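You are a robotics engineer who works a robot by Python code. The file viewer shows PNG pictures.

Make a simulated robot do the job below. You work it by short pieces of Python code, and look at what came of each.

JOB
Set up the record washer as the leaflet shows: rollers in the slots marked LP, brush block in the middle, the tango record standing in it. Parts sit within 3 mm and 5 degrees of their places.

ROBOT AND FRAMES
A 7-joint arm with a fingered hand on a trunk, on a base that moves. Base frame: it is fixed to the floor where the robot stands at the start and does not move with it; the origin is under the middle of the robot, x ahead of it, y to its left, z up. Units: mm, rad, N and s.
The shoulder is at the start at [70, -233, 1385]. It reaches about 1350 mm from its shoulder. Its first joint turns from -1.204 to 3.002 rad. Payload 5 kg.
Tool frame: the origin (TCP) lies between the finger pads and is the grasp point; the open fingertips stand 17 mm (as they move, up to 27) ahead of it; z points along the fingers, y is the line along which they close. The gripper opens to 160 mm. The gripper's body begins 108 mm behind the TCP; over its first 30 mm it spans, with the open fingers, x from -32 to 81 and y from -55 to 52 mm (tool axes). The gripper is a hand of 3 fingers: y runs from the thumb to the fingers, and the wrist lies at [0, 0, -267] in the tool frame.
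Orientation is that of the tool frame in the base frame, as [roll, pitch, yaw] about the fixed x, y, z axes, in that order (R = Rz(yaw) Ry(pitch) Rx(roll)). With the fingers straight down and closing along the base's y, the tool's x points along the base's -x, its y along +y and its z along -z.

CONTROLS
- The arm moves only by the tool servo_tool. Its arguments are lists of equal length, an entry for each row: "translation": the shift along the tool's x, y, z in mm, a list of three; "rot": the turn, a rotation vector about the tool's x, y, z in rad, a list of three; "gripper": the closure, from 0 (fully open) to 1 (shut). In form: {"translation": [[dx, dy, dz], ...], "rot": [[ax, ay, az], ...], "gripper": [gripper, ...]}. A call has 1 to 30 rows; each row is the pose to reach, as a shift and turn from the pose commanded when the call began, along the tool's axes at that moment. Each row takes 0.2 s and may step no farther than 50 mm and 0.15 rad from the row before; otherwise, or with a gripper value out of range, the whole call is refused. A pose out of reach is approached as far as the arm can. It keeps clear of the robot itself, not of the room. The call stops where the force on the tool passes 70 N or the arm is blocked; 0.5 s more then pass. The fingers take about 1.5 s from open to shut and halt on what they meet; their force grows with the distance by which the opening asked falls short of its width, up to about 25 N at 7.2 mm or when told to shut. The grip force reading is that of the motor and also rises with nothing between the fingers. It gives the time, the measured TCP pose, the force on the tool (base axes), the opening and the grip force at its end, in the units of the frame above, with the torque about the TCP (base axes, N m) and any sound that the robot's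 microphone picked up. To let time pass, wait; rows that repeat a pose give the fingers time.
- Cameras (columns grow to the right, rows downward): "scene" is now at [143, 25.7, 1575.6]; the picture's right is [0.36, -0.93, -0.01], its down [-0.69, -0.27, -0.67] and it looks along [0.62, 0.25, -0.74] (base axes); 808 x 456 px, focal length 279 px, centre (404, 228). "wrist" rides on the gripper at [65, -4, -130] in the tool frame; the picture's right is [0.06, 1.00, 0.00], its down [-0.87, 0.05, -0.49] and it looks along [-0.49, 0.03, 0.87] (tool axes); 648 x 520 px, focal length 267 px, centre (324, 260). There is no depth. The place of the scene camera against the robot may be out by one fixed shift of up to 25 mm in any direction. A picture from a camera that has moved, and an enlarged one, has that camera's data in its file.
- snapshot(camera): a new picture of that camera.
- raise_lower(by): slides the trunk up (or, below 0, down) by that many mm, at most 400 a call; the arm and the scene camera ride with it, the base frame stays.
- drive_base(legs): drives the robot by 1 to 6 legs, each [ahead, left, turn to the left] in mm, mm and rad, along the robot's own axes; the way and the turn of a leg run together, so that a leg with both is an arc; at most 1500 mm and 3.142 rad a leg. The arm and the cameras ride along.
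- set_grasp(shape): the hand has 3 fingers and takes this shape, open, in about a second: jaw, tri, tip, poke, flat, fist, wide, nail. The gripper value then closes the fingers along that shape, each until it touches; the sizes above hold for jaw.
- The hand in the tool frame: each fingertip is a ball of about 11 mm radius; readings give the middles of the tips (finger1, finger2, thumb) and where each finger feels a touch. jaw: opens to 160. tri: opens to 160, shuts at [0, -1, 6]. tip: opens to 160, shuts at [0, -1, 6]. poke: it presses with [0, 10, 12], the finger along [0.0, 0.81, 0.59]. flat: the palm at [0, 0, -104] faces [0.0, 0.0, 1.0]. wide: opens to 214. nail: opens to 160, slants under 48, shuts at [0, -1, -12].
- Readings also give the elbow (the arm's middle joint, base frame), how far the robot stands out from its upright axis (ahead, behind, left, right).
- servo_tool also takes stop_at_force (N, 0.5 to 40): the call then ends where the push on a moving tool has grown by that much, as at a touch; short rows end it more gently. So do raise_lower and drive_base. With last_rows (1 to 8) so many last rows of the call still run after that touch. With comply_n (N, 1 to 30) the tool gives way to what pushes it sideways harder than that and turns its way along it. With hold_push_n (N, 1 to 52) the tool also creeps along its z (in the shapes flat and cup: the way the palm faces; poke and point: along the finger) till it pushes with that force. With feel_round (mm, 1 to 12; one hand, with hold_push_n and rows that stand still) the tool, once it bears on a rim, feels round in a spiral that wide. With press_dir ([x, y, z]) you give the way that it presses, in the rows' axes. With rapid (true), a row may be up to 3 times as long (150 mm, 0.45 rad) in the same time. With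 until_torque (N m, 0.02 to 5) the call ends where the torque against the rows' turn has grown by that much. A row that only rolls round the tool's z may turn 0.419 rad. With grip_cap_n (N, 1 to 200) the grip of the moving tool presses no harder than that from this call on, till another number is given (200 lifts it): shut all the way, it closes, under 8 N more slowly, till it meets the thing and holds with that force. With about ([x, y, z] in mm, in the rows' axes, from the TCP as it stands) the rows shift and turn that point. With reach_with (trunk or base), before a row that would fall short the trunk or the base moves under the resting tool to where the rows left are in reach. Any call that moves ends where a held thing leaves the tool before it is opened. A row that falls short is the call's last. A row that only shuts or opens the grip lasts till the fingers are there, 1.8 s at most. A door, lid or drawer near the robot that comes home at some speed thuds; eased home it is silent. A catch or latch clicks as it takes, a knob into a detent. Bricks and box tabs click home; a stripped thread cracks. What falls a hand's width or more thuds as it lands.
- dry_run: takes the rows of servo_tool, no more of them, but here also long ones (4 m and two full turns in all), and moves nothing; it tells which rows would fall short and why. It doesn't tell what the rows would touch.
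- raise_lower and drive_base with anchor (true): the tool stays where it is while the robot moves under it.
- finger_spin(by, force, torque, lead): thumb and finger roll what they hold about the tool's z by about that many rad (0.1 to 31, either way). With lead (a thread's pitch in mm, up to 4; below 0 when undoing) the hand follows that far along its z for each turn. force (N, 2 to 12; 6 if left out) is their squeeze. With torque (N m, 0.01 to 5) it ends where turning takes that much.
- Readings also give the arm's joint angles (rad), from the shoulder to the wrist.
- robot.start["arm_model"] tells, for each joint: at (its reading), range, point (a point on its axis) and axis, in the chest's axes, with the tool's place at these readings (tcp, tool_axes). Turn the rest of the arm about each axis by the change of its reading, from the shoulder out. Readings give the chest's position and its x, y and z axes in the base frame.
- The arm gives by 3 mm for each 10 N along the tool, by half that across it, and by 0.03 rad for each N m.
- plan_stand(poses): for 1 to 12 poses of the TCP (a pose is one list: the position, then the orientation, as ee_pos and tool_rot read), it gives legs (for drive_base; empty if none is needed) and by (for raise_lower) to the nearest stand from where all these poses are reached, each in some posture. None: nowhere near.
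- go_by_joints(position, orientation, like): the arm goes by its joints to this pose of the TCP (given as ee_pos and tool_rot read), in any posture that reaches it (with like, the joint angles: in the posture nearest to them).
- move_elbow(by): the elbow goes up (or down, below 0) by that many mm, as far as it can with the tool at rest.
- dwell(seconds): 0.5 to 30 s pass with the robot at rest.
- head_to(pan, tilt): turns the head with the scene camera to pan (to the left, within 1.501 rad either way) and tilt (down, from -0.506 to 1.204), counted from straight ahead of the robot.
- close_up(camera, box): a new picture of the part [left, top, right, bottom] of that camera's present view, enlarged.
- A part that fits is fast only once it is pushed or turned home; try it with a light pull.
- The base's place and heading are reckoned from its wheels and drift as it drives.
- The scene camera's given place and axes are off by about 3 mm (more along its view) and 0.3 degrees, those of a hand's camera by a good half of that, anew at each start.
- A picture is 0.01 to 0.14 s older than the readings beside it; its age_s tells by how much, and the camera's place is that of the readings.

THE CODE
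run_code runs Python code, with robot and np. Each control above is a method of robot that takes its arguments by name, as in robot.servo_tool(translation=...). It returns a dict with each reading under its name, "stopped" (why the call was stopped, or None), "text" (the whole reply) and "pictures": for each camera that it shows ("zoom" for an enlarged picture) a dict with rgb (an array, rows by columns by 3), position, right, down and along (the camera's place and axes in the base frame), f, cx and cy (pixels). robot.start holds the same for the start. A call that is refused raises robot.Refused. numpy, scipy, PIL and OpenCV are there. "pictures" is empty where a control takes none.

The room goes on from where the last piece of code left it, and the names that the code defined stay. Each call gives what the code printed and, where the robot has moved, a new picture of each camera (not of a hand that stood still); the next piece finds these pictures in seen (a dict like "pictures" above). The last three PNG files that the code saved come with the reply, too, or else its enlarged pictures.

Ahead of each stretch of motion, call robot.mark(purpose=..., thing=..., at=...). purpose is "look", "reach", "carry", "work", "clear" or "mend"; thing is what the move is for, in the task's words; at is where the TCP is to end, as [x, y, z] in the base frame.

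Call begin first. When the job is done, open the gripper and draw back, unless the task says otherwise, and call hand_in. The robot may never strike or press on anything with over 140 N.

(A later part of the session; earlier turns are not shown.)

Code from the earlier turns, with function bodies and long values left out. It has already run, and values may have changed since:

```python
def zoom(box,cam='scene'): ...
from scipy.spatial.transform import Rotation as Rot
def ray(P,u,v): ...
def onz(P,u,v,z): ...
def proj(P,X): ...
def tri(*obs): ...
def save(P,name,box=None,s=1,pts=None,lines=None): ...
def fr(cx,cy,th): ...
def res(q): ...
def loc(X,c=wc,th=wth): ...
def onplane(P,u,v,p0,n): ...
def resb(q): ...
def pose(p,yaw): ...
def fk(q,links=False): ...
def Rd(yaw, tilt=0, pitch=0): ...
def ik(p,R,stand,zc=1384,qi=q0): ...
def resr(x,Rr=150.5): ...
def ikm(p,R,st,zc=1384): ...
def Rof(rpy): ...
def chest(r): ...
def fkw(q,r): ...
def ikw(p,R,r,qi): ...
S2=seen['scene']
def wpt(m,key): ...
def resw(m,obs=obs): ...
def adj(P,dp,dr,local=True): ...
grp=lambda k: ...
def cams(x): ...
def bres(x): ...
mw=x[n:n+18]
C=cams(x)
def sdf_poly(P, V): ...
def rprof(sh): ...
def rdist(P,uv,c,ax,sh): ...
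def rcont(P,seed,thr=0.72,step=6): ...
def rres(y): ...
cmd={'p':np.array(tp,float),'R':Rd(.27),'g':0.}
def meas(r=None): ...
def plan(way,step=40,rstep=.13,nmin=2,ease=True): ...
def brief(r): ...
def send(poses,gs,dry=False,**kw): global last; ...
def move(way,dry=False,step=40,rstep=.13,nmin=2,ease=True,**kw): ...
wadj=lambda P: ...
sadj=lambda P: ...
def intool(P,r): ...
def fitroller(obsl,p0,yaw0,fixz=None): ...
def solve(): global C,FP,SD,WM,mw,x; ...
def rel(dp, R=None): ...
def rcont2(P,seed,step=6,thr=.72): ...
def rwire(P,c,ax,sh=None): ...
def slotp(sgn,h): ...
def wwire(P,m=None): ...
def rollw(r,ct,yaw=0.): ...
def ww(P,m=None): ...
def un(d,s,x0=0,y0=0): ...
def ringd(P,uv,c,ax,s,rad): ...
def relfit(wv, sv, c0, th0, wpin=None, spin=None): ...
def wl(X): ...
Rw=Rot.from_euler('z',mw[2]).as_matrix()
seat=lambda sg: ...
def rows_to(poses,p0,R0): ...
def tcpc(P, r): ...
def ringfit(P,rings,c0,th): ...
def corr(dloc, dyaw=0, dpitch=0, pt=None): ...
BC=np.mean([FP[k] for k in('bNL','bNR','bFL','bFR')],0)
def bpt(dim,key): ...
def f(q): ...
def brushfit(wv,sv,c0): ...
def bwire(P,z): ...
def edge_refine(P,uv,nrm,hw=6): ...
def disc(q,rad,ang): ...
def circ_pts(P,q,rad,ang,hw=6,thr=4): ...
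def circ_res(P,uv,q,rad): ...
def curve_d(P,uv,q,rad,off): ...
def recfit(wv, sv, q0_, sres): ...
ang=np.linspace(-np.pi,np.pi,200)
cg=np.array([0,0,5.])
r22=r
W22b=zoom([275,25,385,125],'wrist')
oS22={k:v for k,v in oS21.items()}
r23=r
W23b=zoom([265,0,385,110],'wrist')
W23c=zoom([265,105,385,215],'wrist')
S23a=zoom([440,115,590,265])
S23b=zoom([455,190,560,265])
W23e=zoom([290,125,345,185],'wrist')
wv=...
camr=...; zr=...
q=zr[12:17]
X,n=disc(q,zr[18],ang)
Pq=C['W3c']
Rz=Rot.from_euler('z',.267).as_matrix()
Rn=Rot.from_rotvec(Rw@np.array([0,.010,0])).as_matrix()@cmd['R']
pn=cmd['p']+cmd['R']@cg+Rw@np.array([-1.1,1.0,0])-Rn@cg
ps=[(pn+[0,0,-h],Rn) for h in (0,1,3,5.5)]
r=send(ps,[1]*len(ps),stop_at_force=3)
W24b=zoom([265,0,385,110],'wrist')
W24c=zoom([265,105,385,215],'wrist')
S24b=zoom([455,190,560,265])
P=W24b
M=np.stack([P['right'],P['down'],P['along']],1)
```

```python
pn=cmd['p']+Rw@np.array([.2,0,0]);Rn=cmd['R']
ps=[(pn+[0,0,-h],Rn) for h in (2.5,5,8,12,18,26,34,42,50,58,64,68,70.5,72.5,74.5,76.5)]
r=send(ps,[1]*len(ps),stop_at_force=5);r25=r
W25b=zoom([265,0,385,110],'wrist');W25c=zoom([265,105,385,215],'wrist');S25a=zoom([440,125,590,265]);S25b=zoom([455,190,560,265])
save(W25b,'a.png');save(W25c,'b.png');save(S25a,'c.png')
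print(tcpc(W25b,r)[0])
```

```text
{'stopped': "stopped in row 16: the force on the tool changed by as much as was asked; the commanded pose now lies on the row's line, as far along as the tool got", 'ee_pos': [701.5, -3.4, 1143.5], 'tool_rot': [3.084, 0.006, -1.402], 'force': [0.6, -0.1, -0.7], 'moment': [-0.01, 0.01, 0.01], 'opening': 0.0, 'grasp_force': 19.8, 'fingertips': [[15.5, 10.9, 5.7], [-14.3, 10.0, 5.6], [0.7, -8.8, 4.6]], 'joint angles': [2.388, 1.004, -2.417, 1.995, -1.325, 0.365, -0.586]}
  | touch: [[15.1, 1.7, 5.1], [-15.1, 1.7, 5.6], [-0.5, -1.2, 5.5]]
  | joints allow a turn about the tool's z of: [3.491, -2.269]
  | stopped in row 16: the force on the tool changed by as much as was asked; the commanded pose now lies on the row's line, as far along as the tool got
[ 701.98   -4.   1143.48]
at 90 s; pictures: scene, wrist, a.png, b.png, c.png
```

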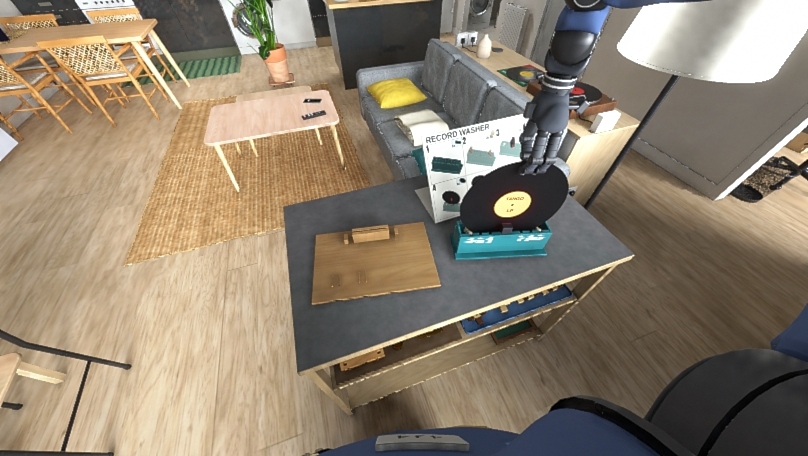

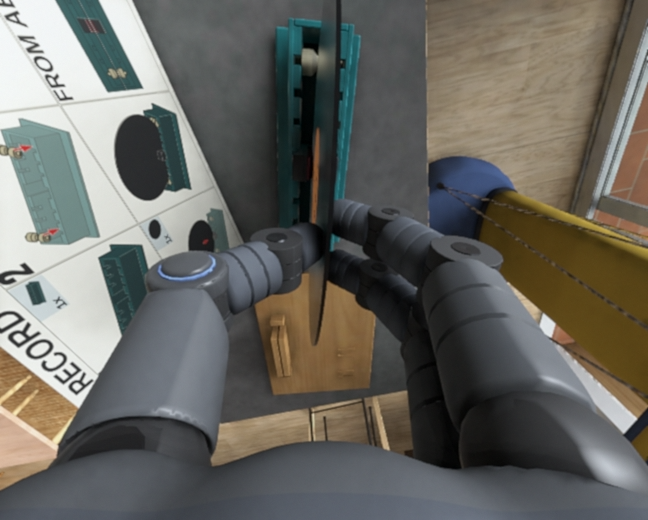

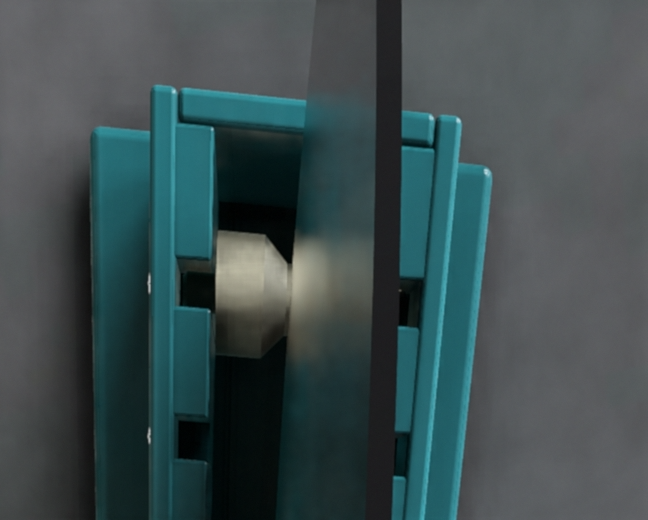

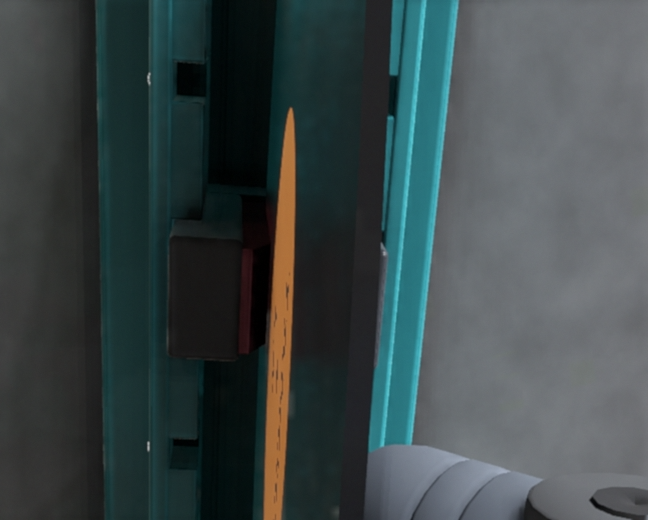

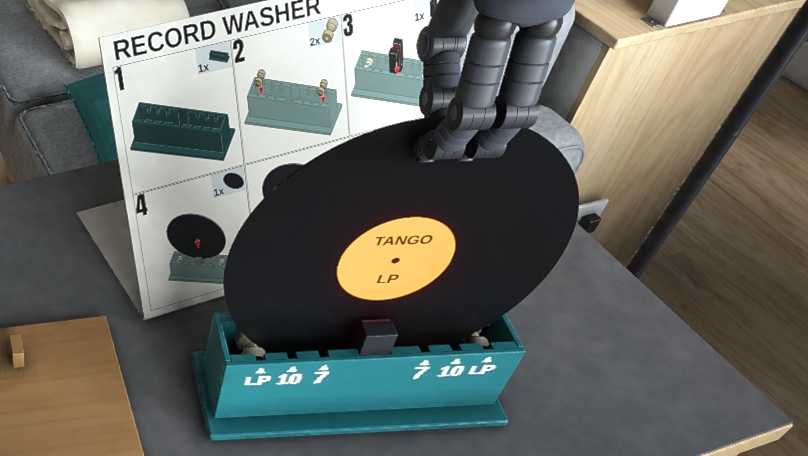

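```python
cmd['R']=Rn;cmd['p']=tcpc(W25b,r25)[0]
p0=cmd['p'].copy();pe=np.array([600,-90,1255.])
robot.mark(purpose='clear',thing='tango record',at=pe.tolist())
ps=[(p0,Rn),(p0,Rn),(p0+[0,0,12],Rn),(p0+[0,0,38],Rn),(p0+[-3,-3,66],Rn),(p0+[-22,-20,92],Rn),(p0+[-52,-45,106],Rn),(p0+[-82,-70,111],Rn),(pe,Rn)]
gs=[.88,.74,.68,.6,.45,.3,.15,0,0]
send(ps,gs,dry=True)
r=send(ps,gs);r26=r
S26a=zoom([440,135,590,265]);S26b=zoom([445,195,565,268])
```

```text
9 rows: would fall short: row 8, 9 (row 8: joint 3, 5 at its end (1 is at the shoulder); short by 31.0 mm and 0.0 rad; another posture of the arm reaches the last pose; with reach_with the robot looks for a place from which the rows are in reach)
fingertips at the last pose, as now bent (base frame): [[591.0, -107.0, 1248.0], [586.0, -77.0, 1248.0], [607.0, -89.0, 1249.0]]
{'stopped': None, 'ee_pos': [643.3, -55.7, 1250.1], 'tool_rot': [3.084, 0.006, -1.402], 'force': [-0.8, 0.0, 0.5], 'moment': [-0.01, -0.03, -0.01], 'opening': 149.0, 'grasp_force': 0.0, 'fingertips': [[14.8, 85.5, 6.2], [-14.8, 86.6, 7.2], [-0.2, -89.5, 6.8]], 'joint angles': [2.716, 1.061, -2.539, 2.079, -1.47, 0.501, -0.654]}
  | out of reach, approached as far as the arm can: row 8 (row 8: joint 3, 5 at its end (1 is at the shoulder); short by 30.0 mm and 0.0 rad)
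  | joints allow a turn about the tool's z of: [3.665, -2.269]
at 94 s; pictures: scene, wrist, 172_zoom.png, 173_zoom.png
```

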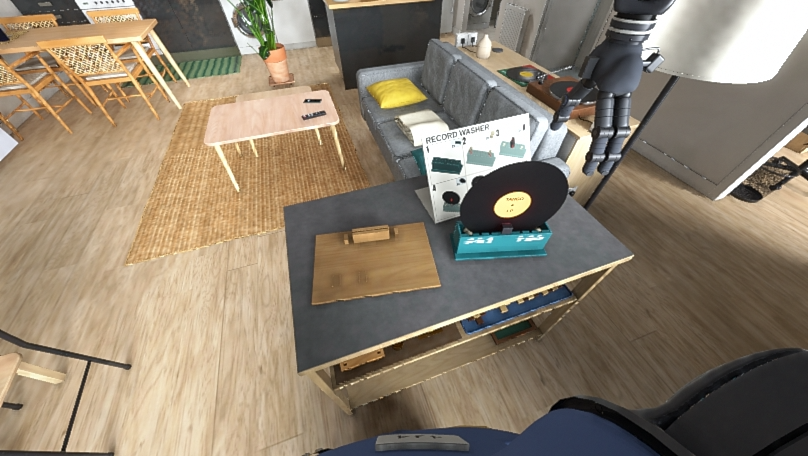

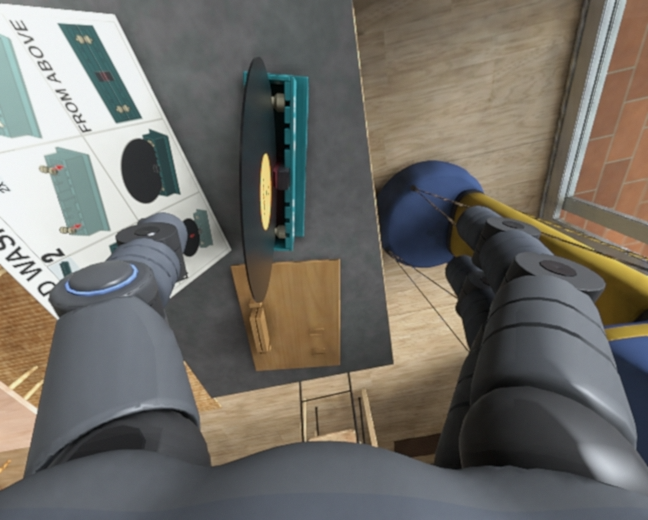

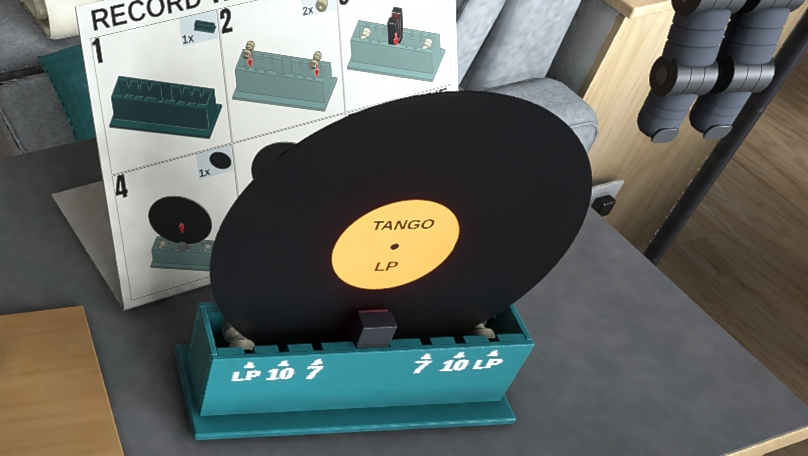

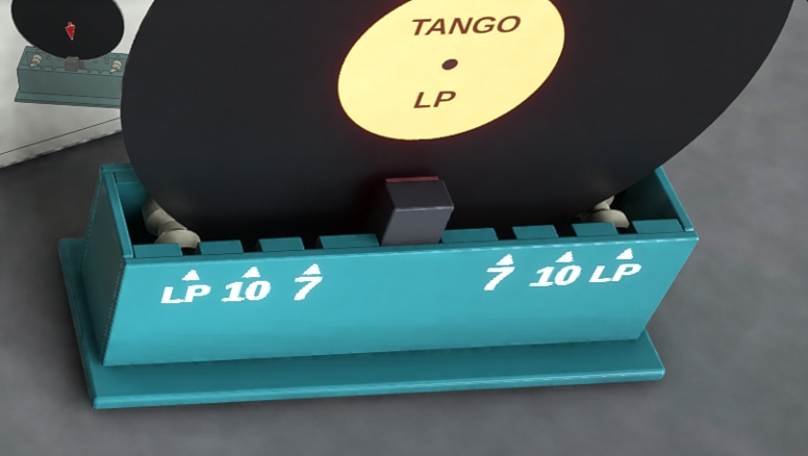

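```python
W26=seen['wrist']
W26a=zoom([215,45,335,145],'wrist');W26b=zoom([215,130,335,230],'wrist');W26c=zoom([215,210,335,310],'wrist')
```

```text
at 94 s; pictures: 175_zoom.png, 176_zoom.png, 177_zoom.png
```

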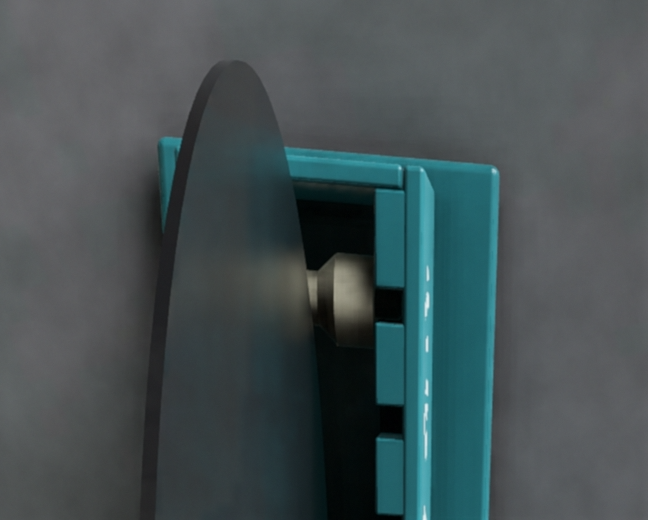

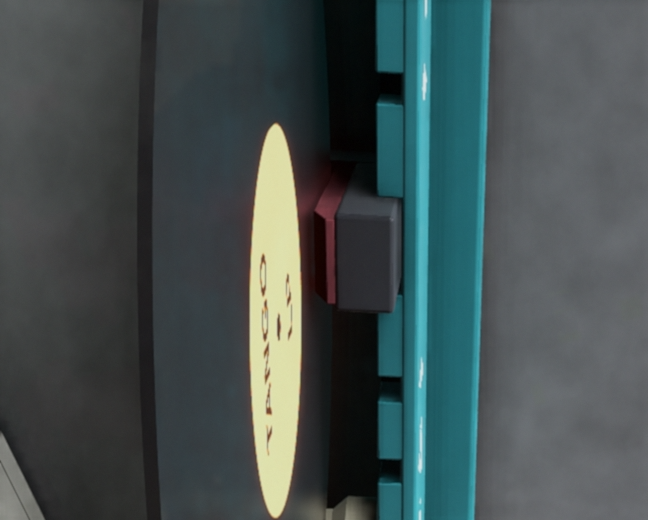

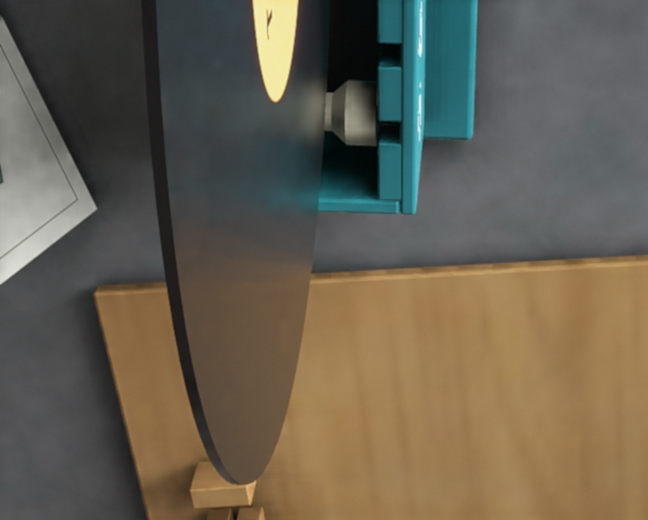

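```python
wv=[(W26a,{('n',0):(376,189),('n',1):(376,286),('n',2):(376,323),('n',3):(377,403),('n',4):(377,438),('n',5):(377,513),('N',-1):(422,167),('F',-1):(159,138)},[(176,170),(160,260),(146,400),(141,500)],[(272,110),(292,185),(306,270),(320,380),(327,490),(187,180),(170,300),(158,460)]),
 (W26b,{('n',5):(377,71),('n',6):(378,103),('n',7):(378,195),('n',9):(379,375),('n',10):(379,402),('n',11):(379,458),('n',12):(379,483)},[(138,120),(137,260),(146,500)],[(153,120),(152,260),(160,500),(330,120),(329,480)]),
 (W26c,{('n',13):(380,121),('n',14):(380,146),('n',15):(379,198),('N',1):(416,214)},[(150,140),(166,290),(194,420)],[(324,140),(311,280),(287,420),(163,140),(178,290)])]
oS26={('n',15):(133,245),('n',14):(178,243),('n',13):(200,242),('n',12):(240,240),('n',11):(259,239),('n',10):(301,237),('n',9):(319,236),('n',8):(376,234),('n',6):(494,228),('n',5):(513,227),('n',4):(554,225),('n',3):(573,224),('n',2):(614,222),('n',1):(632,221),('n',0):(677,219),('N',1):(125,262),('N',-1):(700,237),('F',1):(101,166)}
hole_uv=np.array([394.5,246])
zr,camr=recfit(wv,[(S26b,oS26)],[704,-4,1011,.165,.0],[(S26a,(-3.1,3.1),50),(S26a,(-2.0,.7),None),(S26a,(1.3,2.1),None)])
print('expected centre height',-mw[17]+3.7+np.sqrt(157**2-mw[8]**2))
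print('hole',wl(tri((camr(zr,W26b,1),278,326),(camr(zr,S26b,0),449.5,64))[0]))
print('brush near top corners',wl(tri((camr(zr,W26b,1),395,218),(camr(zr,S26b,0),454,206))[0]),wl(tri((camr(zr,W26b,1),393,312),(camr(zr,S26b,0),394,210))[0]))
for P,uv in((W26a,(334,300)),(W26c,(345,113))): print('roller rim',wl(onz(camr(zr,P,1),*uv,mw[3]-17.6+12)))
a=S2['rgb'];print('washer foot now/before',onz(sadj(S26b),93,409,828),onz(C['S1w'],100,368,828))
```

```text
wrist [-4.55 -1.36 -1.32] [1.18 1.04 1.09] scene [4.52 1.32 1.47] [ 1.36 -1.86  0.43] t,R [  2.28 150.05] res 0.572728953308108
centre [ 0.49  1.08 95.72] [0.37 0.28 0.53] yaw err -0.0042 lean -0.0007 [1.29 2.96] bottom [  0.39   1.08 -54.32] top [  0.59   1.08 245.77]
expected centre height 96.2369040053859
hole [-0.49 -0.02 94.73]
brush near top corners [-27.17 -14.31  25.33] [-26.71  14.63  24.24]
roller rim [  -8.13 -108.29   -5.6 ]
roller rim [ -7.58 103.66  -5.6 ]
washer foot now/before [623.06 137.27 828.  ] [623.4  134.37 828.  ]
at 94 s; pictures: none, as the robot has not moved
```

Request:
hand_in()

```text
Handed in.
```

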